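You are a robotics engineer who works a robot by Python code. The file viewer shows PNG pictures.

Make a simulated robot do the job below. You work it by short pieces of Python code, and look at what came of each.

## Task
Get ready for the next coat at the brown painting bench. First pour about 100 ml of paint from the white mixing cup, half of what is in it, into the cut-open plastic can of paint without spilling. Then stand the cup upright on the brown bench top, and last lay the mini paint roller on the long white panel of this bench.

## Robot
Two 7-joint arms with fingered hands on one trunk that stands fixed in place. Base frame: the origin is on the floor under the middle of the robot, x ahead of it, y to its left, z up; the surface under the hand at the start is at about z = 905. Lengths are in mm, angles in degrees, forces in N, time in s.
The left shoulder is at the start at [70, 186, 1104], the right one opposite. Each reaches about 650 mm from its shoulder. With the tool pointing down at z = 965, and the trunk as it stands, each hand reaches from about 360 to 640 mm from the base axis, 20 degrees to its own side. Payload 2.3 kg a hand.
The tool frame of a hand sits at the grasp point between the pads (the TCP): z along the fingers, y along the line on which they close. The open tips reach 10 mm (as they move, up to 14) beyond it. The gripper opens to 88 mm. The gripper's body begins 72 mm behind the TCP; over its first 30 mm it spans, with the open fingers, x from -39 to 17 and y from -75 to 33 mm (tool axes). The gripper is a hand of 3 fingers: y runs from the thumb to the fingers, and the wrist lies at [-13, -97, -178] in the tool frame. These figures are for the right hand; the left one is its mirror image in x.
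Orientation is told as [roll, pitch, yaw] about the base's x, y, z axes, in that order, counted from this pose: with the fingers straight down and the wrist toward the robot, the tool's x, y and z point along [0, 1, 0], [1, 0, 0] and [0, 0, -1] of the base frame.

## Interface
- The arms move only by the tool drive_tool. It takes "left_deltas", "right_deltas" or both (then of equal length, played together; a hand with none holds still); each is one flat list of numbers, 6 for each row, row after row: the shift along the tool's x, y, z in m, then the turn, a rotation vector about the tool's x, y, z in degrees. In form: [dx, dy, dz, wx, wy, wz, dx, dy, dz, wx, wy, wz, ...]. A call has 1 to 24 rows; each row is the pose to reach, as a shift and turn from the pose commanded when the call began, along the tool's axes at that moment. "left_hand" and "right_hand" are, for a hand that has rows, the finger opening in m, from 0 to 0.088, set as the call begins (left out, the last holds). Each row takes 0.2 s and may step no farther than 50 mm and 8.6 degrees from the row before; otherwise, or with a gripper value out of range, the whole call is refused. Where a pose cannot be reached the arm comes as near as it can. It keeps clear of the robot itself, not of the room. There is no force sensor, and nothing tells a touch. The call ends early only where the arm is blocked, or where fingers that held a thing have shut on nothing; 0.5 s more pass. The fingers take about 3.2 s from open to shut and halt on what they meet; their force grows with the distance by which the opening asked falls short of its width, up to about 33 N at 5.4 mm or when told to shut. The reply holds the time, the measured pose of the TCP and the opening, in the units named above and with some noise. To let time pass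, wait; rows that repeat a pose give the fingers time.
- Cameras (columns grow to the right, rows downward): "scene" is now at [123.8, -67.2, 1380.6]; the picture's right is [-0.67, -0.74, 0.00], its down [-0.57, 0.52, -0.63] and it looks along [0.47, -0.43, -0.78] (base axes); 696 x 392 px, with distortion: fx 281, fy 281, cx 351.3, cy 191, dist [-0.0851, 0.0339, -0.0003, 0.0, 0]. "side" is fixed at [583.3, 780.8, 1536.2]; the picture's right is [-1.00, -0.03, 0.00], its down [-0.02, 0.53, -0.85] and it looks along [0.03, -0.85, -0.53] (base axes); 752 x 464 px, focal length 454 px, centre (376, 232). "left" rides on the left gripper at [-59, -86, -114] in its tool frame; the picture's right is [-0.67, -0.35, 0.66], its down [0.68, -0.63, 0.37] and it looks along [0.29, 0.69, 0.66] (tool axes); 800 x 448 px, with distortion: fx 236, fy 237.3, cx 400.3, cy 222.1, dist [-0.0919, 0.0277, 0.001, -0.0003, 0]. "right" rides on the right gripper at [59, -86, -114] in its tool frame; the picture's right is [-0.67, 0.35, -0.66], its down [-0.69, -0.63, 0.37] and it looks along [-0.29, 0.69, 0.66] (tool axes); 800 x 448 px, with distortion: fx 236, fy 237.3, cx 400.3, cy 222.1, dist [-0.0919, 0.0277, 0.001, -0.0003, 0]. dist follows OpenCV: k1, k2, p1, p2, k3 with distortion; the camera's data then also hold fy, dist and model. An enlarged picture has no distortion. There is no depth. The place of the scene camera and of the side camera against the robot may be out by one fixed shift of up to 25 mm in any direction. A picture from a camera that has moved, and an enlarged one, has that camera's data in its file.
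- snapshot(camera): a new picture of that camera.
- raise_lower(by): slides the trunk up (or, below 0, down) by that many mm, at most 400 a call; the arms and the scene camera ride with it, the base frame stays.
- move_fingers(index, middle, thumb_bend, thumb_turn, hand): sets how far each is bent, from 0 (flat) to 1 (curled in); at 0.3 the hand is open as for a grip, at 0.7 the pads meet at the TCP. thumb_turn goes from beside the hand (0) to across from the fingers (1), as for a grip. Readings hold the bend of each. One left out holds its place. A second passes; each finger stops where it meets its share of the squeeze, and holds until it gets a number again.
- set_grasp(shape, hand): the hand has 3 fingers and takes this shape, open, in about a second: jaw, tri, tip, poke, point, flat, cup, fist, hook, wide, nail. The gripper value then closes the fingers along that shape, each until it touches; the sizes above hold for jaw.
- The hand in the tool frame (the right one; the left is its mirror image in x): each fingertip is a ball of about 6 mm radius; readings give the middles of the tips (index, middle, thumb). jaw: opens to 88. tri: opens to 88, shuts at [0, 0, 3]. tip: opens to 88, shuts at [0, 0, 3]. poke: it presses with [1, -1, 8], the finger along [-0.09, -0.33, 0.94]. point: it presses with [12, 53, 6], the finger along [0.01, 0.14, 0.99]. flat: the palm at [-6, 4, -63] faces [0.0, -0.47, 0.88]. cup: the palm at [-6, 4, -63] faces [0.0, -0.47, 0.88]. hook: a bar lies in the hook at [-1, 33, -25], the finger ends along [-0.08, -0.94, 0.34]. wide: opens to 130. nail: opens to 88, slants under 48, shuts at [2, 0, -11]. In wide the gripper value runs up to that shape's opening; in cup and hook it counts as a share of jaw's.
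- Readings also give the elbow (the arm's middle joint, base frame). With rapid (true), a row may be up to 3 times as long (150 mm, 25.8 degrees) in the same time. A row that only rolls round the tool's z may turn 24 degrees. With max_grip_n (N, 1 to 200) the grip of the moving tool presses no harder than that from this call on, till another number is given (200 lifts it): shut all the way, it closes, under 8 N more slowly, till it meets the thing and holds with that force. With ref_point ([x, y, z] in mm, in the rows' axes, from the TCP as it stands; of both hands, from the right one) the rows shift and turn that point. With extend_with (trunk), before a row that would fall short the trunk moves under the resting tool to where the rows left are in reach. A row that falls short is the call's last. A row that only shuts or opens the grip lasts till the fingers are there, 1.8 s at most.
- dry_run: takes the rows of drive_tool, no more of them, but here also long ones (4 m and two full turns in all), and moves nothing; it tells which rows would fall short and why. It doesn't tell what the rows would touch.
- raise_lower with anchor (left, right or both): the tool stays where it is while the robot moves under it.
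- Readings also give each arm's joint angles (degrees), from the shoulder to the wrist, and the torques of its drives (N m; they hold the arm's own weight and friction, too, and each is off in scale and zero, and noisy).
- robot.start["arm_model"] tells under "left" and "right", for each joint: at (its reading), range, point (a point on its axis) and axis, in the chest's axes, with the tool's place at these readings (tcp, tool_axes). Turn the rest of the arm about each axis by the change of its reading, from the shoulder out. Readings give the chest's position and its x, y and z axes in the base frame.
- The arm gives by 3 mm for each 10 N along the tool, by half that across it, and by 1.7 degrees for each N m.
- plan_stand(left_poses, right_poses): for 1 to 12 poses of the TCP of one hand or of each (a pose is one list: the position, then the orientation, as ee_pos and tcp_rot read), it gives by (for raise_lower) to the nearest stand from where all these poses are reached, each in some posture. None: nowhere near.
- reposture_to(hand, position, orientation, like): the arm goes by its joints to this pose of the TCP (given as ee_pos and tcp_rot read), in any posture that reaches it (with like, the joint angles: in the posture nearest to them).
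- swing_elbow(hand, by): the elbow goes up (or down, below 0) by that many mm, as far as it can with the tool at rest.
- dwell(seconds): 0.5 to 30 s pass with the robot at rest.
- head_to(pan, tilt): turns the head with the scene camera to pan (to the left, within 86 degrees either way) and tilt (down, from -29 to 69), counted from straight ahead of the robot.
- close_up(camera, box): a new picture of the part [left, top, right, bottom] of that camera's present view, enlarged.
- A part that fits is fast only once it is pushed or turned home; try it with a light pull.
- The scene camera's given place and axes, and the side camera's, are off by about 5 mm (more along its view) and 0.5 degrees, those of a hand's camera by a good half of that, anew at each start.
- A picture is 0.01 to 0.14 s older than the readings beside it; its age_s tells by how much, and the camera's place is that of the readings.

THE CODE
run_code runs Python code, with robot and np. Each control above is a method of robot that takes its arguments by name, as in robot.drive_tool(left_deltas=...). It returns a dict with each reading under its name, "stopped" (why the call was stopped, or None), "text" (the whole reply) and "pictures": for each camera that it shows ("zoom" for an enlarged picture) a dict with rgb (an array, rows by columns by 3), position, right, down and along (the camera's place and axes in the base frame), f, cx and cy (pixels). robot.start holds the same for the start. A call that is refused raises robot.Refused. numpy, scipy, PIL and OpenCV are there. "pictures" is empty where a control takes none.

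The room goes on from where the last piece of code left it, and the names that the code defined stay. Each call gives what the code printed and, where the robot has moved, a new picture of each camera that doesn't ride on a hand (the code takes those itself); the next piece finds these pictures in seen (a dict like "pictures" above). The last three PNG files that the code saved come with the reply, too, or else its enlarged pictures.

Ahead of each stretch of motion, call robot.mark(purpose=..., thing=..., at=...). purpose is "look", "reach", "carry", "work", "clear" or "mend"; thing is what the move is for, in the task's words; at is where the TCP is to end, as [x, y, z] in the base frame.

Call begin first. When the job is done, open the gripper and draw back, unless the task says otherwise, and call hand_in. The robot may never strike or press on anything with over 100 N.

Request:
begin()

```text
The code runs in /workdir/runs/start0.
clock: 0.0
left_ee_pos: [361.5, -47.1, 1246.3]
left_tcp_rot: [0.1, 0.2, -0.1]
left_gripper_width: 87.7
left_shape: jaw
left_bend: [0.3, 0.3, 0.3, 0.97]
left_fingertips: [[-4.4, 48.5, 2.4], [8.2, 49.8, 3.3], [-0.3, -50.6, 1.3]]
left_joint angles: [149.5, -11.7, 89.5, 38.3, 108.0, 103.8, -127.8]
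left_joint torques: [3.97, 2.73, 0.78, -1.48, -0.19, -0.23, 0.05]
left_elbow: [182.4, 117.9, 1291.0]
right_ee_pos: [258.3, -366.1, 1303.5]
right_tcp_rot: [0.0, 0.1, -0.1]
right_gripper_width: 87.7
right_shape: jaw
right_bend: [0.3, 0.3, 0.3, 0.97]
right_fingertips: [[5.2, 48.5, 2.3], [-8.9, 50.6, 3.2], [0.1, -50.9, 1.0]]
right_joint angles: [168.4, 8.0, -86.1, 37.5, -124.5, 115.4, 127.8]
right_joint torques: [1.83, -2.9, -0.39, -1.44, 0.24, -0.2, 0.04]
right_elbow: [116.7, -240.8, 1323.5]
trunk travel left (down, up): [-662.0, 178.0]
chest position: [3.6, -3.3, 1104.0]
chest axes: [[1.0, 0.0002, -0.0029], [-0.0002, 1.0, 0.0026], [0.0029, -0.0026, 1.0]]
head pan, tilt: [-42.4, 50.7]
at 0 s; pictures: scene, side
```

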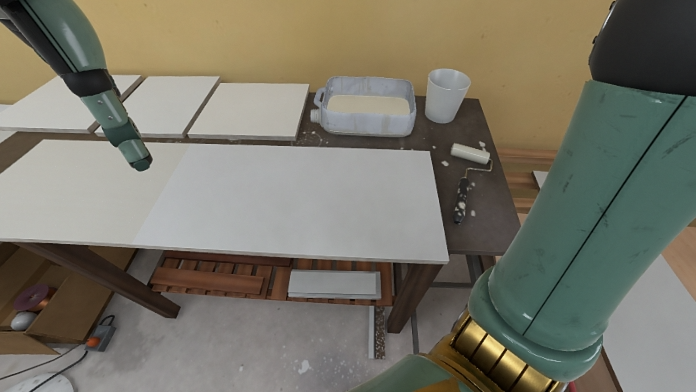

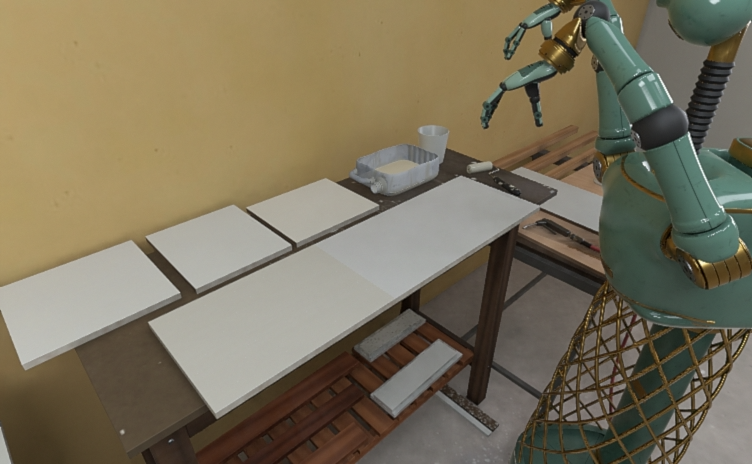

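```python
import json
print(robot.start.keys())
for k,v in robot.start['pictures'].items():
    print(k,{a:b for a,b in v.items() if a!='rgb'})
print(robot.start['arm_model'])
z1=robot.close_up(camera='scene',box=[295,50,515,174])
z2=robot.close_up(camera='side',box=[340,110,540,233])
z3=robot.close_up(camera='scene',box=[380,125,580,238])
for z in (z1,z2,z3):
    print({a:(b if a!='rgb' else b.shape) for a,b in z['pictures']['zoom'].items()})
```

```text
dict_keys(['stopped', 'text', 'clock', 'left_ee_pos', 'left_tcp_rot', 'left_gripper_width', 'left_shape', 'left_bend', 'left_fingertips', 'left_joint angles', 'left_joint torques', 'left_elbow', 'right_ee_pos', 'right_tcp_rot', 'right_gripper_width', 'right_shape', 'right_bend', 'right_fingertips', 'right_joint angles', 'right_joint torques', 'right_elbow', 'trunk travel left (down, up)', 'chest position', 'chest axes', 'head pan, tilt', 'pictures', 'arm_model'])
scene {'position': array([ 123.8,  -67.2, 1380.6]), 'right': array([-6.742e-01, -7.386e-01,  1.000e-04]), 'down': array([-0.5732,  0.5232, -0.6306]), 'along': array([ 0.4657, -0.4252, -0.7761]), 'f': 281.0, 'cx': 351.3, 'cy': 191.0, 'fy': 281.0, 'dist': array([-0.0851,  0.0339, -0.0003,  0.    ,  0.    ]), 'model': 'radial', 'age_s': 0.045}
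right {'position': array([ 173.6, -308.8, 1417.6]), 'right': array([ 0.3484, -0.6692,  0.6563]), 'down': array([-0.629 , -0.686 , -0.3656]), 'along': array([ 0.695 , -0.2855, -0.6599]), 'f': 236.0, 'cx': 400.3, 'cy': 222.1, 'fy': 237.3, 'dist': array([-0.0919,  0.0277,  0.001 , -0.0003,  0.    ]), 'model': 'radial', 'age_s': 0.032}
left {'position': array([ 275.1, -105. , 1359.9]), 'right': array([-0.3494, -0.6689, -0.6561]), 'down': array([-0.6298,  0.6861, -0.3641]), 'along': array([ 0.6937,  0.286 , -0.6611]), 'f': 236.0, 'cx': 400.3, 'cy': 222.1, 'fy': 237.3, 'dist': array([-0.0919,  0.0277,  0.001 , -0.0003,  0.    ]), 'model': 'radial', 'age_s': 0.023}
side {'position': array([ 583.3,  780.8, 1536.2]), 'right': array([-0.9994, -0.0348,  0.    ]), 'down': array([-0.0184,  0.5272, -0.8496]), 'along': array([ 0.0296, -0.849 , -0.5275]), 'f': 453.7, 'cx': 376.0, 'cy': 232.0, 'age_s': 0.025}
{'left': {'at': [149.48, -11.75, 89.47, 38.31, 107.96, 103.79, -127.78], 'range': [[-66.0, 170.0], [-23.0, 147.0], [-147.0, 147.0], [2.0, 144.0], [-164.0, 164.0], [-115.0, 115.0], [-172.0, 172.0]], 'point': [[66.8, 135.1, -0.4], [66.8, 188.8, -0.6], [100.7, 175.0, 57.5], [177.7, 120.2, 188.8], [208.8, 83.3, 241.4], [256.1, -26.6, 320.9], [289.4, -26.8, 277.1]], 'axis': [[0.0, -1.0, 0.0026], [-0.863, 0.0013, 0.5052], [-0.4946, 0.2014, -0.8454], [0.8639, 0.0078, -0.5036], [-0.3294, 0.7652, -0.5532], [0.6288, 0.6148, 0.476], [-0.6055, 0.0031, 0.7958]], 'slides': [False, False, False, False, False, False, False], 'tcp': [353.8, -40.0, 143.6], 'tool_axes': [[-0.0004, 1.0, -0.0042], [1.0, 0.0004, 0.0046], [0.0046, -0.0042, -1.0]]}, 'right': {'at': [168.36, 8.01, -86.12, 37.52, -124.5, 115.38, 127.76], 'range': [[-66.0, 170.0], [-23.0, 147.0], [-147.0, 147.0], [2.0, 144.0], [-164.0, 164.0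], [-115.0, 115.0], [-172.0, 172.0]], 'point': [[66.8, -129.3, 0.3], [66.8, -183.1, 0.4], [80.3, -192.4, 67.0], [112.7, -237.1, 219.1], [126.9, -269.0, 281.4], [152.7, -371.0, 379.1], [186.1, -371.3, 335.4]], 'axis': [[0.0, -1.0, 0.0026], [0.98, -0.0005, -0.1989], [0.197, -0.1368, 0.9708], [0.9796, 0.0665, -0.1894], [0.1798, -0.7104, 0.6804], [0.6285, 0.6151, 0.4761], [0.6067, -0.0045, -0.7949]], 'slides': [False, False, False, False, False, False, False], 'tcp': [250.7, -359.3, 201.8], 'tool_axes': [[0.0, 1.0, -0.0057], [1.0, 0.0, 0.0061], [0.0061, -0.0057, -1.0]]}}
{'position': array([ 123.8,  -67.2, 1380.6]), 'right': array([-6.742e-01, -7.386e-01,  1.000e-04]), 'down': array([-0.5732,  0.5232, -0.6306]), 'along': array([ 0.4657, -0.4252, -0.7761]), 'f': 842.9, 'cx': 178.4, 'cy': 440.6, 'age_s': 0.045, 'rgb': (390, 696, 3)}
{'position': array([ 583.3,  780.8, 1536.2]), 'right': array([-0.9994, -0.0348,  0.    ]), 'down': array([-0.0184,  0.5272, -0.8496]), 'along': array([ 0.0296, -0.849 , -0.5275]), 'f': 1705.9, 'cx': 135.4, 'cy': 459.5, 'age_s': 0.025, 'rgb': (464, 752, 3)}
{'position': array([ 123.8,  -67.2, 1380.6]), 'right': array([-6.742e-01, -7.386e-01,  1.000e-04]), 'down': array([-0.5732,  0.5232, -0.6306]), 'along': array([ 0.4657, -0.4252, -0.7761]), 'f': 924.4, 'cx': -93.8, 'cy': 227.1, 'age_s': 0.045, 'rgb': (390, 696, 3)}
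at 0 s; pictures: 002_zoom.png, 003_zoom.png, 004_zoom.png
```

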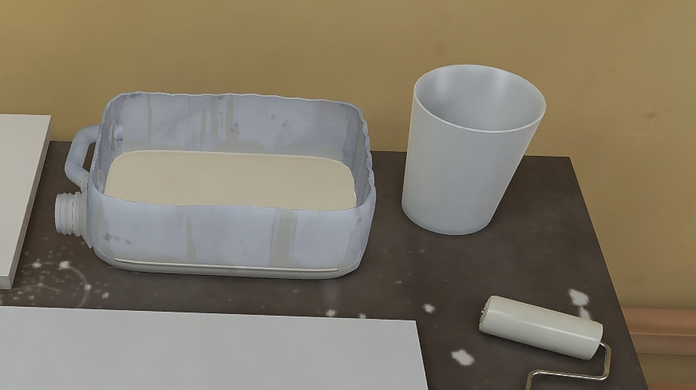

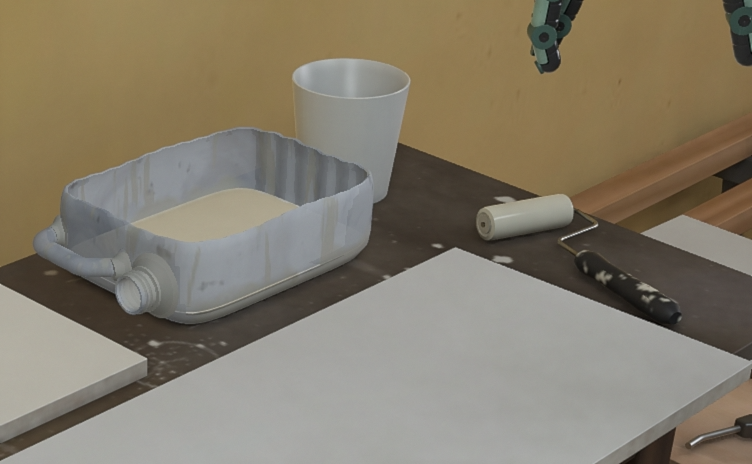

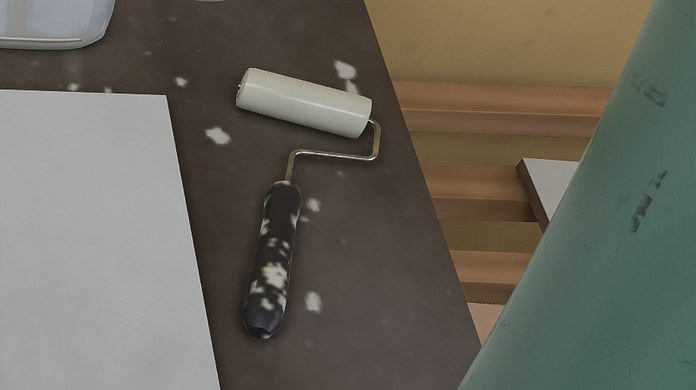

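```python
from PIL import Image
import cv2
from scipy.spatial.transform import Rotation as Rot
def save(p,name,scale=1):
    im=Image.fromarray(np.asarray(p['rgb']).astype(np.uint8))
    if scale!=1: im=im.resize((int(im.width*scale),int(im.height*scale)),Image.LANCZOS)
    im.save(name)
P0=robot.start['pictures']
save(P0['right'],'r0.png',1.5);save(P0['left'],'l0.png',1.5); save(P0['scene'],'s0.png',2)
Z1,Z2,Z3=[z['pictures']['zoom'] for z in (z1,z2,z3)]
```

```text
at 0 s; pictures: r0.png, l0.png, s0.png
```

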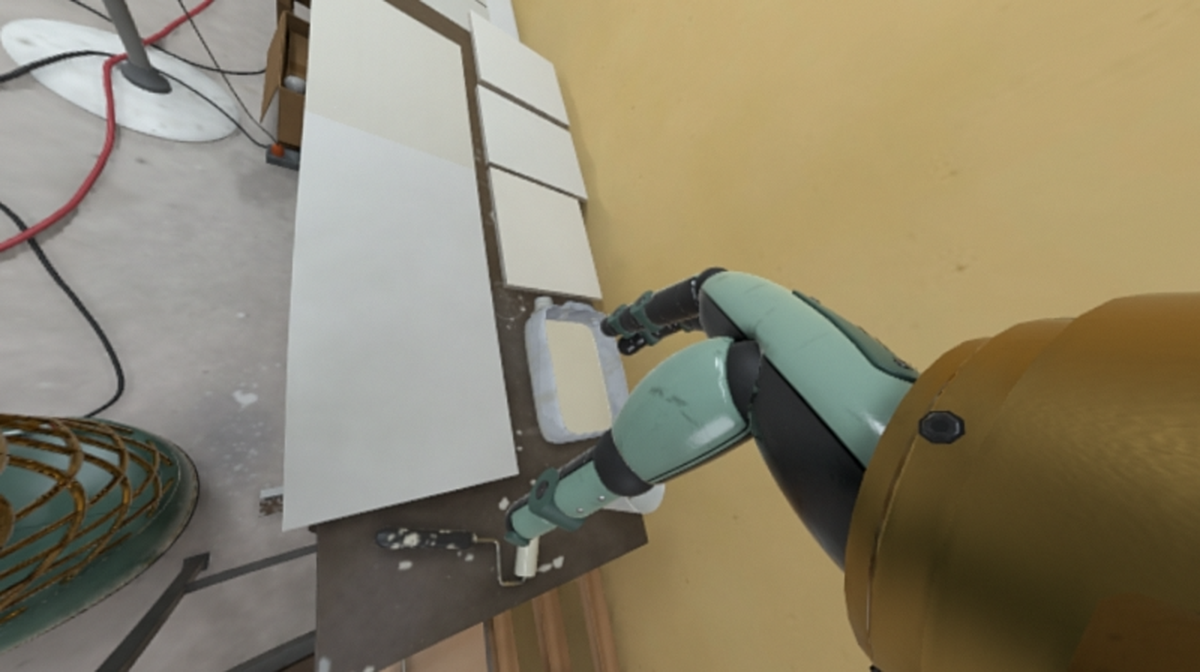

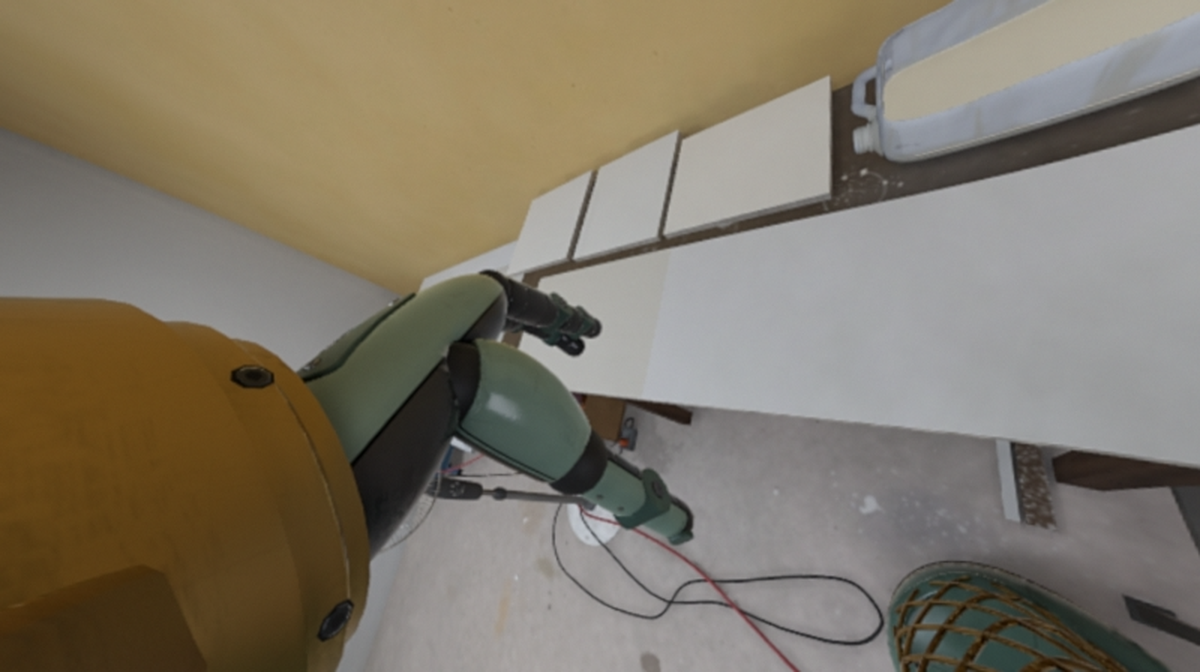

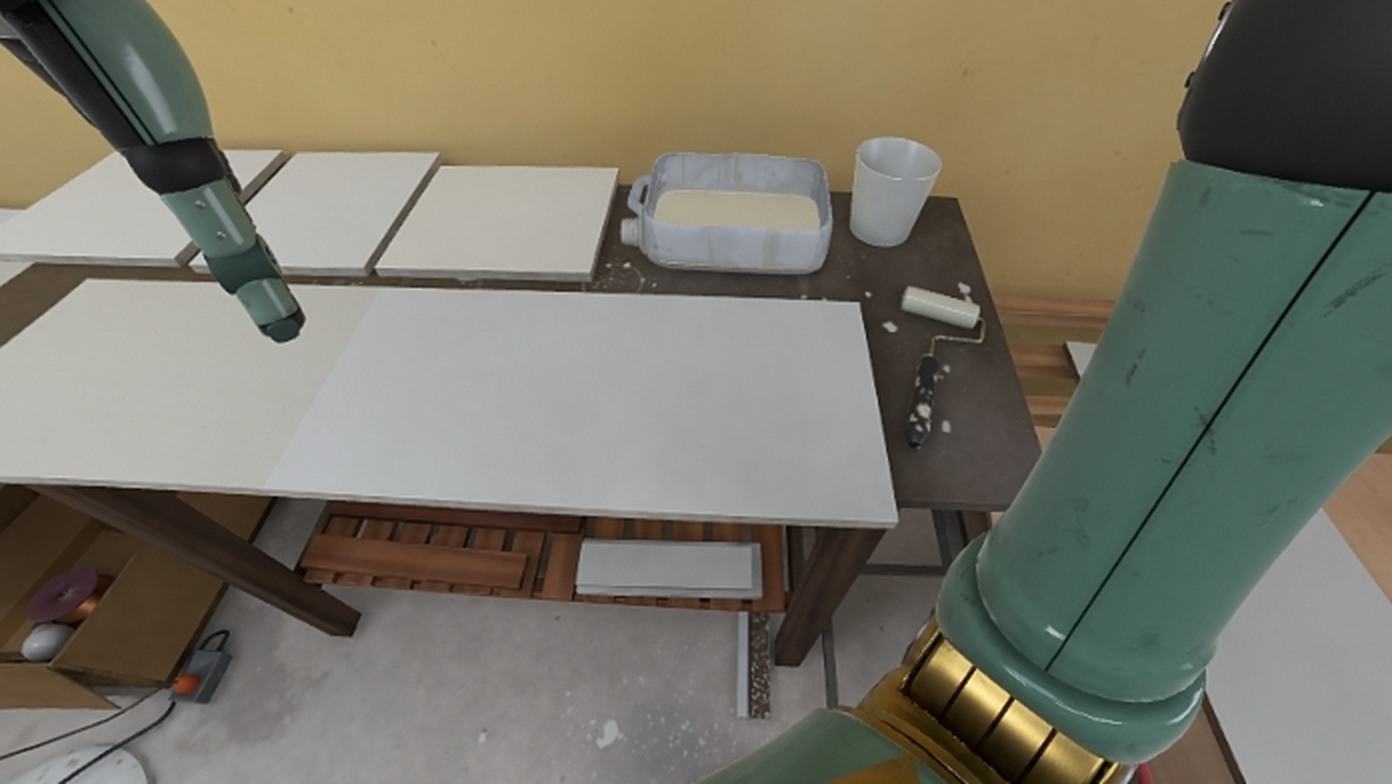

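```python
np.set_printoptions(precision=1,suppress=True,linewidth=160)
def Kd(p):
    K=np.array([[p['f'],0,p['cx']],[0,p.get('fy',p['f']),p['cy']],[0,0,1.]])
    d=np.array(p['dist'],float) if p.get('dist') is not None else np.zeros(5)
    return K,d
def Rc(p): return np.array([p['right'],p['down'],p['along']],float).T
def ray(p,u,v):
    K,d=Kd(p)
    n=cv2.undistortPointsIter(np.array([[[u,v]]],float),K,d,None,None,(cv2.TERM_CRITERIA_COUNT|cv2.TERM_CRITERIA_EPS,100,1e-9))[0,0]
    r=Rc(p)@np.array([n[0],n[1],1]); return np.array(p['position'],float),r/np.linalg.norm(r)
def proj(p,X):
    X=np.atleast_2d(np.array(X,float)); K,d=Kd(p)
    c=(X-np.array(p['position']))@Rc(p)
    return cv2.projectPoints(c,np.zeros(3),np.zeros(3),K,d)[0][:,0]
def onz(p,u,v,z):
    o,r=ray(p,u,v); return o+r*(z-o[2])/r[2]
def tri(*obs):
    A=np.zeros((3,3));b=np.zeros(3);rs=[]
    for p,u,v in obs:
        o,r=ray(p,u,v);M=np.eye(3)-np.outer(r,r);A+=M;b+=M@o;rs.append((o,M))
    X=np.linalg.solve(A,b); return X,np.array([np.linalg.norm(M@(X-o)) for o,M in rs])
zr=robot.close_up(camera='right',box=[170,280,470,448])['pictures']['zoom']
zr2=robot.close_up(camera='right',box=[280,180,500,303])['pictures']['zoom']
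zl=robot.close_up(camera='left',box=[500,0,800,168])['pictures']['zoom']
print('panel far right corner',tri((Z1,416,321),(Z2,456,248)), tri((Z3,166,95),(Z2,456,248),(P0['right'],517/1.5,474/1.5)))
print('panel near right',tri((P0['scene'],448.5,261),(P0['side'],540,206)), tri((P0['right'],282/1.5,530/1.5),(P0['side'],540,206)))
print('bench far right',tri((Z1,570,157),(P0['right'],647/1.5,543/1.5)))
print('roller handle end',tri((Z3,264,336),(Z2,679,318)))
print('roller end',tri((Z3,238,87),(Z2,484,224)))
```

```text
panel far right corner (array([ 359.4, -532.5,  931.9]), array([2.5, 2.5])) (array([ 356.2, -515.2,  939.7]), array([6. , 7.7, 8.2]))
panel near right (array([ 166.9, -332.2,  936.2]), array([3.9, 3.9])) (array([ 171.1, -323.9,  942.6]), array([2.5, 2.5]))
bench far right (array([ 377.3, -758.8,  967.7]), array([0.6, 0.6]))
roller handle end (array([ 199.7, -415.5,  928.6]), array([3.7, 3.7]))
roller end (array([ 330.1, -575.6,  934.4]), array([3.1, 3.1]))
at 0 s; pictures: 005_zoom.png, 006_zoom.png, 007_zoom.png
```

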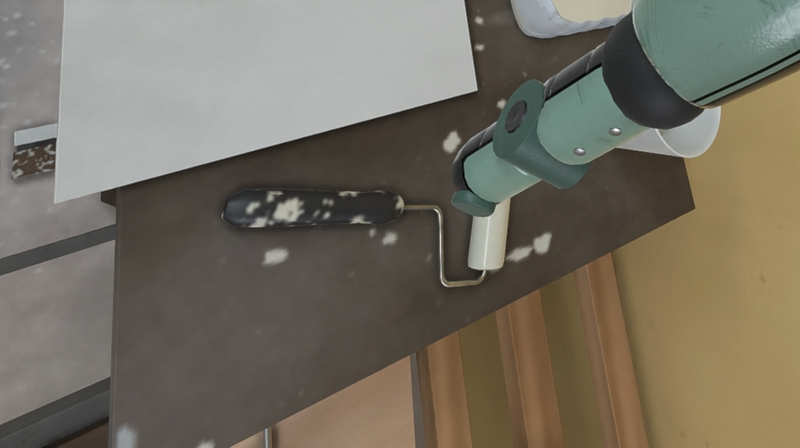

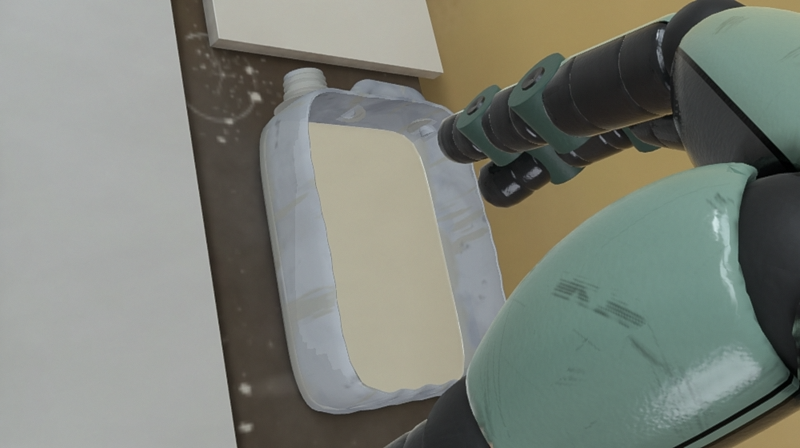

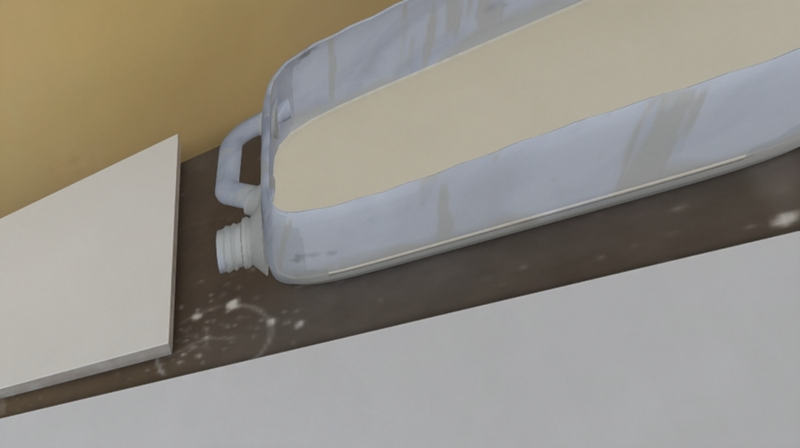

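```python
def zoom(cam,box): return robot.close_up(camera=cam,box=box)['pictures']['zoom']
Za=zoom('side',[450,10,644,130])
Zb=zoom('scene',[80,110,200,178])
Zc=zoom('side',[230,150,430,273])
S=robot.start
def Rtool(rpy):
    return Rot.from_euler('xyz',rpy,degrees=True).as_matrix()@np.array([[0,1,0],[1,0,0],[0,0,-1.]]).T
for h in ('left','right'):
    T=np.array(S[h+'_ee_pos'])+np.array(S[h+'_fingertips'])@Rtool(S[h+'_tcp_rot']).T
    print(h,T,proj(Za,T),proj(Zb,T))
```

```text
left [[ 410.   -51.6 1243.7]
 [ 411.3  -39.  1242.8]
 [ 310.9  -47.3 1245.2]] [[129.2 474.8]
 [130.6 485.5]
 [337.2 477.4]] [[209.8  11.8]
 [120.5  45.5]
 [376.  363.2]]
right [[ 306.8 -361.  1301.1]
 [ 308.9 -375.1 1300.2]
 [ 207.4 -365.9 1302.6]] [[225.7 216.4]
 [217.4 213. ]
 [386.3 213.5]] [[2026.6 -684.1]
 [2060.5 -695.4]
 [2592.7 -561.4]]
at 0 s; pictures: 008_zoom.png, 009_zoom.png, 010_zoom.png
```

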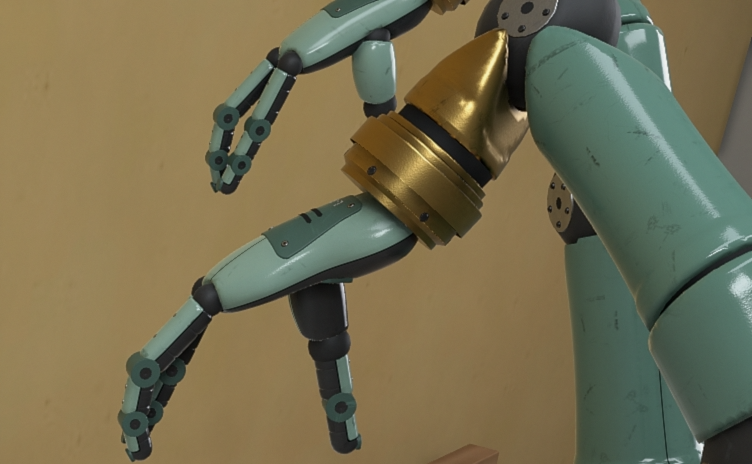

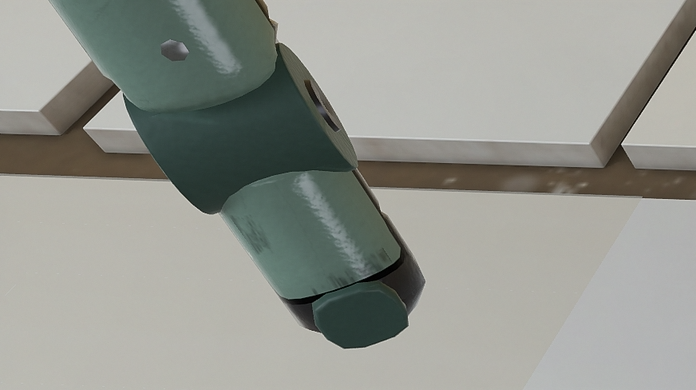

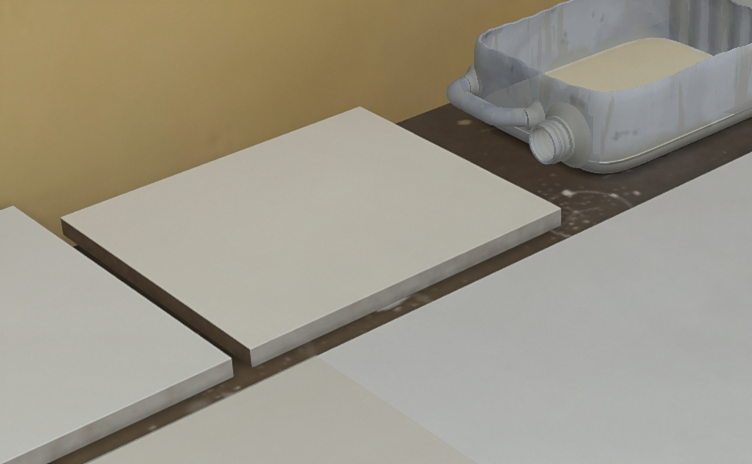

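```python
from scipy.optimize import least_squares
for p,n in ((Z1,'scene'),(Z3,'scene'),(Zb,'scene'),(Z2,'side'),(Za,'side'),(Zc,'side'),(zr,'right'),(zr2,'right'),(zl,'left')): p['cam']=n
for n in P0: P0[n]['cam']=n
OBS={'A':[(Z1,416,321),(Z3,166,95),(Z2,456,248),(zr,477,91)],
'B':[(P0['scene'],448.3,260.3),(P0['side'],540,206),(zr,55,203)],
'C':[(Zc,561,209),(Z2,147,358),(zl,171,345),(zr2,218,39),(Z1,10,275)],
'D':[(Zc,360,107),(Z1,51,115),(zl,178,134),(zr2,442,72)],
'E':[(Zc,250,350),(Zb,621,146)],
'F':[(Z1,570,157),(zr,695,208)],
'G':[(Z3,217,135),(zr,451,142),(Z2,502,260),(Z1,462,357)],
'H':[(Z3,313,300),(zr,276,256)],
'I':[(zl,233,304),(Zc,568,193),(zr2,254,97),(Z1,64,265)],
'J':[(Zc,314,355),(Zb,643,197)]}
KN=[(Za,344,441,[310.9,-47.3,1245.2],3),(Za,139,449,[411.3,-39,1242.8],3),(Za,228,184,[306.8,-361,1301.1],3),(Zb,356,288,[310.9,-47.3,1245.2],14)]
cams=['scene','side','right','left']
def corr(p,c):
    q=dict(p); R=Rc(p)
    q['position']=np.array(p['position'])+c['s']*(p['cam'] in('scene','side'))+R@c[p['cam']][:3]
    R=R@Rot.from_rotvec(c[p['cam']][3:],degrees=True).as_matrix()
    q['right'],q['down'],q['along']=R.T; return q
def unpack(x):
    c={'s':x[:3]}
    for i,n in enumerate(cams): c[n]=x[3+6*i:9+6*i]
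    return c,dict(zip(OBS,x[27:].reshape(-1,3)))
def res(x):
    c,X=unpack(x); r=[c['s']/15]
    for n in cams:
        k=1 if n in('scene','side') else .6
        r+= [c[n][:3]/(k*np.array([3,3,5])),c[n][3:]/(.3*k)]
    for k,o in OBS.items():
        for p,u,v in o: r.append((proj(corr(p,c),X[k])[0]-[u,v])/1.2)
    for p,u,v,Y,s in KN: r.append((proj(corr(p,c),Y)[0]-[u,v])/s)
    for grp in ('ABJ','CDE','FGHI'):
        z=np.array([X[k][2] for k in grp]); r.append((z-z.mean())/.5)
    return np.concatenate(r)
x0=np.r_[np.zeros(27),np.concatenate([tri(*o)[0] for o in OBS.values()])]
sol=least_squares(res,x0); CAL,X=unpack(sol.x)
print(sol.cost,CAL,X,sep='\n'); print(np.sqrt(np.diag(np.linalg.inv(sol.jac.T@sol.jac))))
```

```text
10.736536562764151
{'s': array([  7.4,   4.1, -14.6]), 'scene': array([-0.1,  0. ,  0.6, -0.4,  0.1, -0.1]), 'side': array([-0.1,  0.4,  0.3, -0.2,  0.4,  0. ]), 'right': array([ 0. , -0.3,  1.1, -0. ,  0. ,  0. ]), 'left': array([-1.3, -2.8,  0.3,  0.2, -0.1, -0.2])}
{'A': array([ 359.9, -518.1,  919.9]), 'B': array([ 169.2, -325.6,  920. ]), 'C': array([ 611.9, -318.2,  919.1]), 'D': array([ 781.2, -487. ,  919.2]), 'E': array([ 806.9, -122.4,  919.2]), 'F': array([ 409.1, -824.9,  905.3]), 'G': array([ 318.7, -526.8,  905.3]), 'H': array([ 197.7, -455. ,  905.4]), 'I': array([ 607.8, -368.7,  905.3]), 'J': array([ 764.6, -115.9,  920.1])}
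[2.7 3.4 3.1 2.8 2.5 3.9 0.2 0.2 0.1 2.7 2.5 4.4 0.1 0.1 0.1 1.5 1.5 1.7 0.1 0.1 0.1 1.6 1.5 2.4 0.1 0.2 0.2 1.5 2.7 2.4 1.7 1.8 2.4 2.1 1.9 2.4 3.1 2.8 2.5
 3.  1.9 2.5 2.2 4.9 2.6 1.5 2.8 2.6 1.6 2.4 2.6 2.2 2.2 2.5 2.8 1.8 2.4]
at 0 s; pictures: none, as the robot has not moved
```

```python
def zoom(cam,box):
    p=robot.close_up(camera=cam,box=box)['pictures']['zoom']; p['cam']=cam; return corr(p,CAL)
def snap(cam):
    p=robot.snapshot(camera=cam)['pictures'][cam]; p['cam']=cam; return corr(p,CAL)
C1=zoom('scene',[390,62,506,127]); C2=zoom('side',[371,106,496,183]); 
save(C1,'c1.png',2); save(C2,'c2.png',2)
```

```text
at 0 s; pictures: c1.png, c2.png
```

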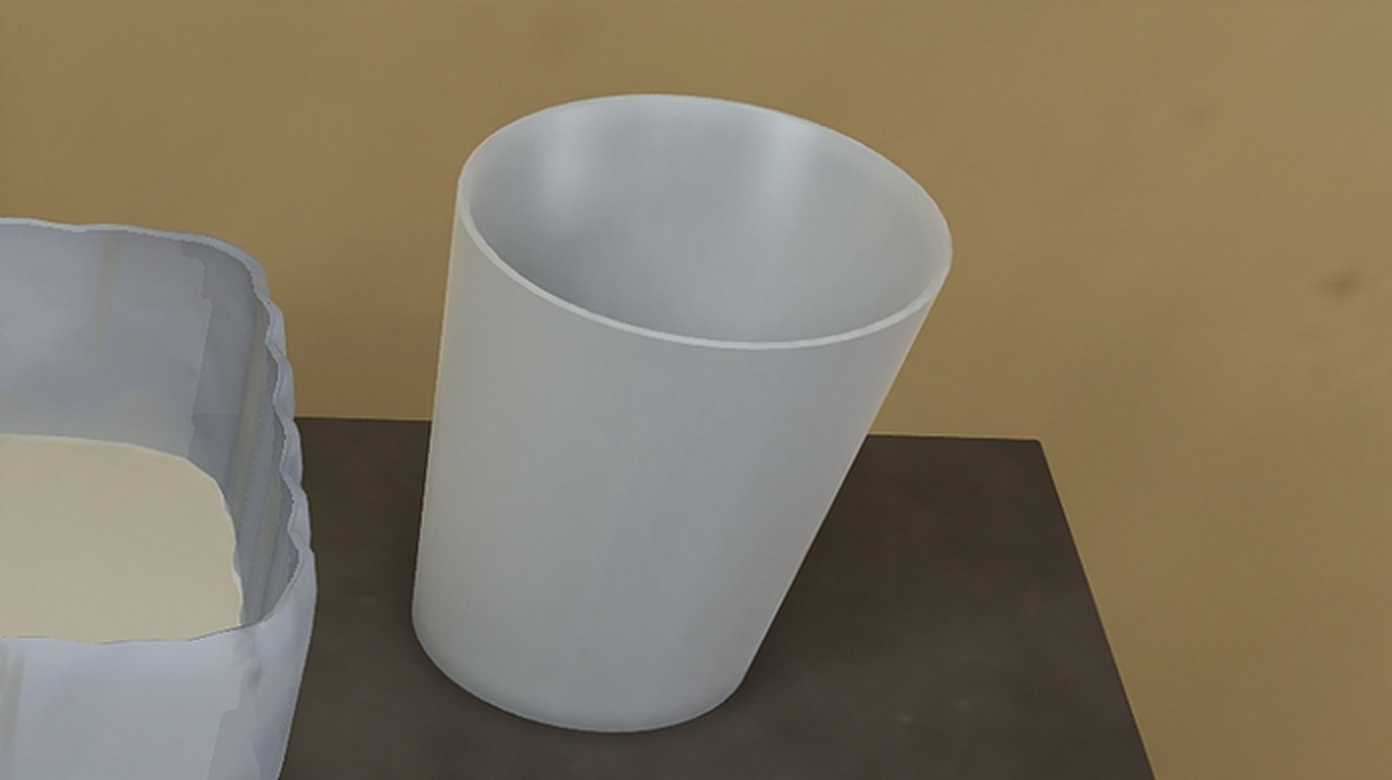

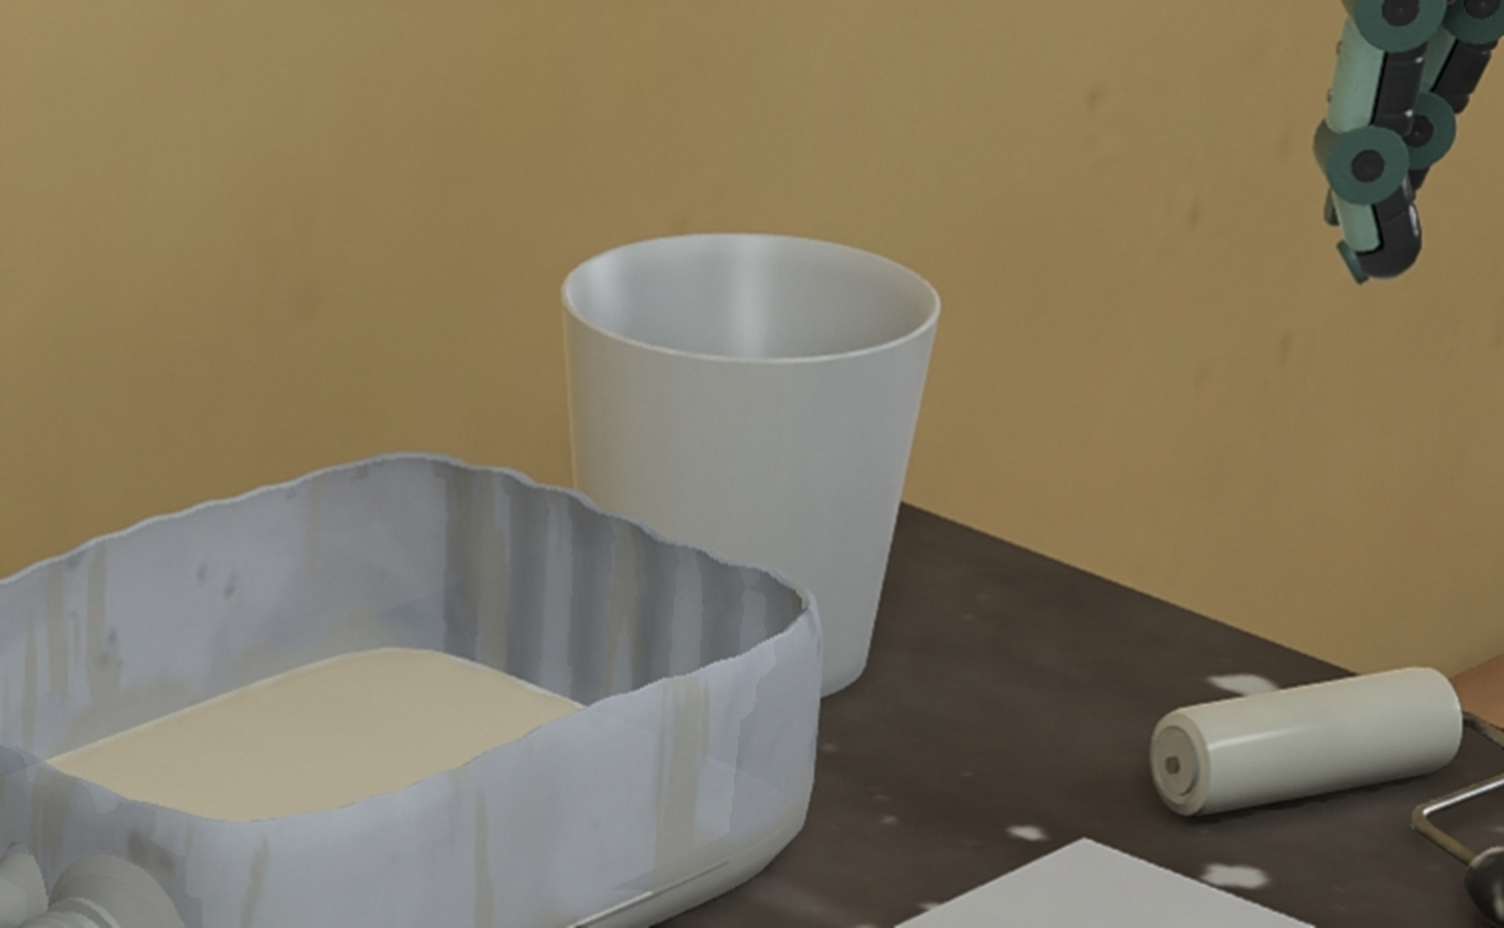

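```python
rim1=np.array([(457,195),(470,155),(520,117),(580,100),(650,94),(740,101),(820,124),(890,163),(935,206),(952,250),(938,292),(890,326),(830,344),(760,350),(680,343),(600,323),(530,290),(480,248)])/2
rim2=np.array([(562,292),(580,265),(640,243),(730,233),(820,241),(890,261),(928,284),(940,305),(925,330),(870,353),(780,363),(690,357),(620,339),(575,316)])/2
base1=np.array([(420,645),(450,683),(500,711),(560,728),(620,732),(680,722),(725,702)])/2
def rr(x):
    r=[]
    for p,pts in ((C1,rim1),(C2,rim2)):
        for u,v in pts: r.append(np.linalg.norm(onz(p,u,v,x[2])[:2]-x[:2])-x[3])
    for u,v in base1: r.append(np.linalg.norm(onz(C1,u,v,906)[:2]-x[:2])-x[4])
    return np.array(r)
s=least_squares(rr,[440,-680,1020,50,38]); print(s.x,rr(s.x))
Z1c,Z2c,Z3c,zrc,zr2c=[corr(p,CAL) for p in (Z1,Z2,Z3,zr,zr2)]
# can rim
for z in (970,980,990):
    print(z)
    print(np.array([onz(Z1c,u,v,z)[:2] for u,v in [(125,93),(240,94),(345,102),(364,120),(372,160),(375,190),(355,208),(240,208),(130,201),(95,186),(92,160),(104,110)]]).T)
    print(np.array([onz(Z2c,u,v,z)[:2] for u,v in [(75,180),(160,150),(235,128),(270,132),(320,151),(368,172),(355,188),(280,216),(205,241),(165,238),(115,216),(66,193)]]).T)
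print('roller',tri((Z3c,264,334),(Z2c,679,318),(zrc,223,211)),tri((Z3c,287,183),(Z2c,578,254),(zrc,403,207)),tri((Z3c,238,87),(Z2c,484,224)),tri((Z3c,370,120),(Z2c,574,210),(zrc,486,270)),tri((Z3c,377,157),(Z2c,597,224),(zrc,443,284)),tri((Z3c,293,152),(Z2c,560,241),(zrc,440,208)),sep='\n')
```

```text
[ 440.9 -672.3 1010.4   52.    41.6] [-0.3 -0.4 -0.2 -0.4 -0.3  0.5  0.2 -0.8 -0.5  0.1  0.6  0.5  0.6  0.7  0.5  0.4  0.1 -0.2  0.2  0.2  0.   1.4  0.7 -0.5 -0.9 -0.7 -0.9 -0.5 -0.2  0.2 -0.2
  0.4 -0.9  0.6  0.6  0.4 -0.  -0.5 -0.2]
970
[[ 692.7  622.4  550.4  520.   476.5  448.3  443.7  503.3  567.   600.7  630.4  683.2]
 [-510.5 -586.  -645.6 -635.3 -593.3 -562.8 -533.  -467.1 -410.  -402.1 -422.9 -478.5]]
[[ 677.1  608.1  542.5  511.9  470.6  433.4  447.   510.9  570.4  601.2  641.3  682.9]
 [-530.9 -599.5 -653.8 -645.3 -602.4 -557.1 -522.7 -464.2 -415.  -419.4 -459.4 -503.6]]
980
[[ 678.6  610.   539.8  510.2  467.8  440.3  435.8  493.9  556.   588.8  617.8  669.3]
 [-499.2 -572.7 -630.8 -620.8 -579.9 -550.1 -521.2 -456.9 -401.2 -393.6 -413.8 -468. ]]
[[ 675.6  607.7  543.4  513.3  472.8  436.3  449.6  512.3  570.8  601.   640.3  681.2]
 [-507.  -574.4 -627.7 -619.4 -577.2 -532.7 -499.  -441.5 -393.3 -397.6 -436.8 -480.3]]
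990
[[ 664.4  597.6  529.2  500.4  459.1  432.3  427.9  484.5  545.   577.   605.2  655.3]
 [-487.9 -559.5 -616.1 -606.3 -566.5 -537.5 -509.3 -446.7 -392.4 -385.  -404.7 -457.5]]
[[ 674.   607.4  544.3  514.8  475.   439.1  452.2  513.8  571.2  600.8  639.4  679.5]
 [-483.2 -549.2 -601.6 -593.4 -552.  -508.4 -475.2 -418.9 -371.5 -375.7 -414.2 -456.9]]
roller
(array([ 202.5, -405.1,  915.7]), array([0.5, 0.3, 0.7]))
(array([ 258.8, -513.5,  917.3]), array([1. , 1.3, 0.3]))
(array([ 330.7, -560.3,  922.4]), array([0.7, 0.7]))
(array([ 250.6, -598.7,  922.2]), array([0.2, 3.3, 3.1]))
(array([ 231.4, -574. ,  918.6]), array([1.3, 0.8, 0.9]))
(array([ 270.7, -540.3,  917.5]), array([0.8, 0.9, 1.2]))
at 0 s; pictures: none, as the robot has not moved
```

```python
AM=robot.start['arm_model']['right']
def fk(q,chest=None,axes=None,all=False):
    R=np.eye(3);t=np.zeros(3);pts=[]
    for i in range(7):
        p=np.array(AM['point'][i]);a=np.array(AM['axis'][i]);a/=np.linalg.norm(a)
        pts.append(R@p+t)
        Ri=Rot.from_rotvec(a*np.radians(q[i]-AM['at'][i])).as_matrix()
        t=t+R@(p-Ri@p);R=R@Ri
    c=np.array(S['chest position'] if chest is None else chest);A=np.array(S['chest axes'] if axes is None else axes).T
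    P=c+A@(R@np.array(AM['tcp'])+t);RR=A@R@np.array(AM['tool_axes']).T
    return (P,RR,c+np.array(pts)@A.T) if all else (P,RR)
lo,hi=np.array(AM['range']).T
def ik(P,R,q0,chest=None,w=0.01):
    def f(q):
        p,r=fk(q,chest); return np.r_[p-P,Rot.from_matrix(r@R.T).as_rotvec(degrees=True)*3,w*(q-q0)]
    s=least_squares(f,np.clip(q0,lo+.1,hi-.1),bounds=(lo,hi)); return s.x,np.linalg.norm(s.fun[:6])
B0=np.array([[0,1,0],[1,0,0],[0,0,-1.]]).T
def rpy(R): return Rot.from_matrix(R@B0.T).as_euler('xyz',degrees=True)
def Rside(az,pitch):
    a,p=np.radians([az,pitch]); z=np.array([np.cos(a)*np.cos(p),np.sin(a)*np.cos(p),-np.sin(p)]);y=np.array([np.sin(a),-np.cos(a),0]);return np.array([np.cross(y,z),y,z]).T
q0=np.array(S['right_joint angles'])
print(fk(q0,all=True))
print(fk(np.zeros(7),all=True))
CUP=np.array([441,-672.3])
for az in (-15,-25,-35,-45):
  for pt in (15,22):
    R=Rside(az,pt);P=np.r_[CUP,970]+8*R[:,2]
    q,e=ik(P,R,np.array([70,45,0,20,0,0,0.])); print(az,pt,rpy(R),q,round(e,1),fk(q,all=True)[2][[3,5]].ravel(),robot.plan_stand(right_poses=[list(P)+list(rpy(R))])['text'][:100])
def vol(tilt,rb=39.5,rt=50.5,H=102,drop=0):
    h=np.linspace(0,H,2000);r=rb+(rt-rb)*h/H;t=np.radians(tilt)
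    x0=rt-((H-h)*np.cos(t)-drop)/np.sin(t); c=np.clip(x0/r,-1,1)
    return np.mean(r*r*(np.arccos(c)-c*np.sqrt(1-c*c)))*H/1000
print([(t,round(vol(t))) for t in range(50,84,2)])
```

```text
(array([ 254.8, -362.9, 1304.3]), array([[-0.,  1.,  0.],
       [ 1.,  0., -0.],
       [-0.,  0., -1.]]), array([[  70.4, -132.6, 1103.8],
       [  70.4, -186.4, 1103.7],
       [  84.1, -195.8, 1170.3],
       [ 116.8, -240.9, 1322.2],
       [ 131.2, -272.9, 1384.4],
       [ 157.3, -375.1, 1481.8],
       [ 190.6, -375.3, 1438. ]]))
(array([  40.7, -173.6,  463.5]), array([[-0. ,  0.8, -0.6],
       [ 1. ,  0. , -0. ],
       [-0. , -0.6, -0.8]]), array([[  70.4, -132.6, 1103.8],
       [  70.4, -186.4, 1103.8],
       [  70.4, -186.3, 1035.2],
       [  47.4, -186.3,  875.1],
       [  70.4, -186.4,  807.5],
       [  70.4, -186.3,  663.9],
       [  70.3, -186.3,  608.9]]))
-15 15 [  75.    0. -105.] [ 89.5  67.4  39.6  36.3 -11.1  18.5  50.2] 0.0 [ 171.8 -391.9 1085.   304.4 -535.4 1001.7] by: None
-15 22 [  68.    0. -105.] [98.2 66.1 29.  36.9 11.7 13.4 27.5] 0.0 [ 175.  -391.  1098.4  309.3 -536.8 1021.8] by: None
-25 15 [  75.    0. -115.] [95.  60.8 25.2 38.8 18.7 28.5 35.8] 0.0 [ 191.9 -381.3 1093.5  330.2 -513.8 1001.7] by: -100.0
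-25 22 [  68.    0. -115.] [100.8  59.5  18.3  38.7  36.2  24.2  17.8] 0.0 [ 194.8 -379.7 1105.3  334.8 -516.  1021.8] by: None
-35 15 [  75.    0. -125.] [89.5 53.8 27.  30.9 40.4 35.6 22.1] 0.0 [ 213.7 -364.8 1081.9  359.4 -497.  1001.7] by: None
-35 22 [  68.    0. -125.] [92.4 54.5 29.4 29.9 51.5 34.3  3.3] 0.0 [ 213.4 -365.9 1089.7  363.6 -499.9 1021.8] by: None
-45 15 [  75.    0. -135.] [77.8 46.3 44.7 12.  50.4 41.1  4.6] 6.8 [ 233.  -340.4 1051.7  383.2 -482.7 1003.6] by: None
-45 22 [  68.    0. -135.] [80.8 47.1 48.5 12.  56.  41.8 -9.7] 7.5 [ 234.3 -342.  1061.6  385.8 -485.8 1022.5] by: None
[(50, 250), (52, 228), (54, 205), (56, 184), (58, 164), (60, 144), (62, 126), (64, 108), (66, 92), (68, 77), (70, 62), (72, 49), (74, 37), (76, 27), (78, 17), (80, 9), (82, 3)]
at 0 s; pictures: scene, side
```

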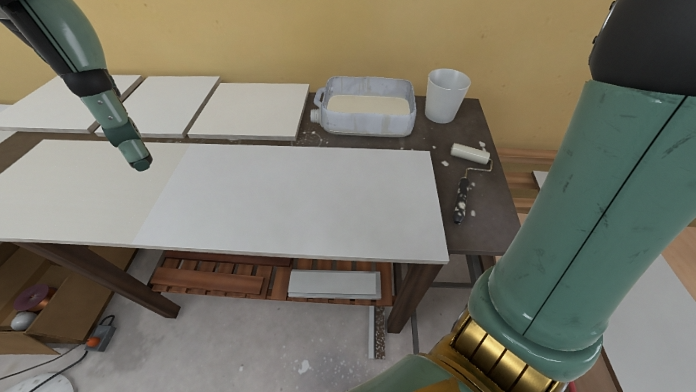

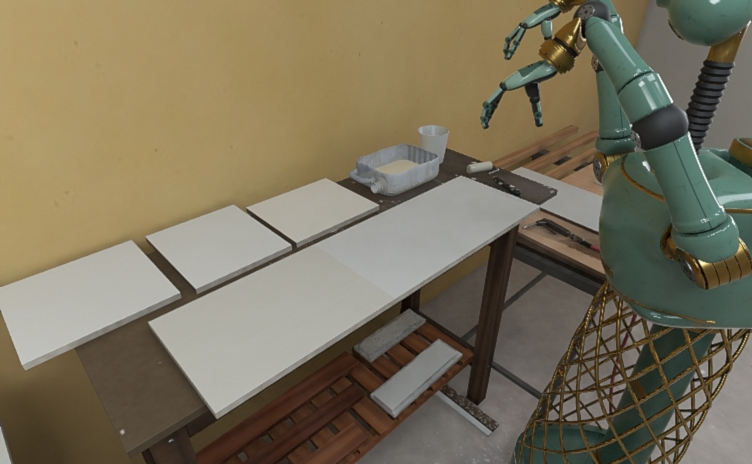

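```python
cmdP=np.array(S['right_ee_pos']);cmdR=Rtool(S['right_tcp_rot'])
def rows(poses,P=None,R=None):
    P=cmdP if P is None else P;R=cmdR if R is None else R
    return [float(x) for p,r in poses for x in np.r_[R.T@(np.array(p)-P)/1000,Rot.from_matrix(R.T@r).as_rotvec(degrees=True)]]
for az,pt,d in ((-25,15,8),(-20,20,8),(-20,20,0),(-20,12,8)):
    R=Rside(az,pt);P=np.r_[CUP,970]+d*R[:,2]
    print(az,pt,d,robot.plan_stand(right_poses=[list(P)+list(rpy(R))])['text'])
    print(robot.dry_run(right_deltas=rows([(P-100*R[:,2]+[0,0,50],R),(P,R)]))['text'])
```

```text
-25 15 8 by: -100.0
every row is in reach
right fingertips at the last pose, as now bent (base frame): [[430.0, -720.0, 973.0], [428.0, -720.0, 959.0], [470.0, -629.0, 968.0]]
-20 20 8 by: None
every row is in reach
right fingertips at the last pose, as now bent (base frame): [[435.0, -721.0, 972.0], [431.0, -720.0, 959.0], [466.0, -627.0, 968.0]]
-20 20 0 by: -100.0
every row is in reach
right fingertips at the last pose, as now bent (base frame): [[428.0, -718.0, 975.0], [424.0, -718.0, 961.0], [459.0, -624.0, 970.0]]
-20 12 8 by: -100.0
every row is in reach
right fingertips at the last pose, as now bent (base frame): [[435.0, -721.0, 974.0], [433.0, -721.0, 960.0], [466.0, -627.0, 969.0]]
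at 0 s; pictures: scene, side
```

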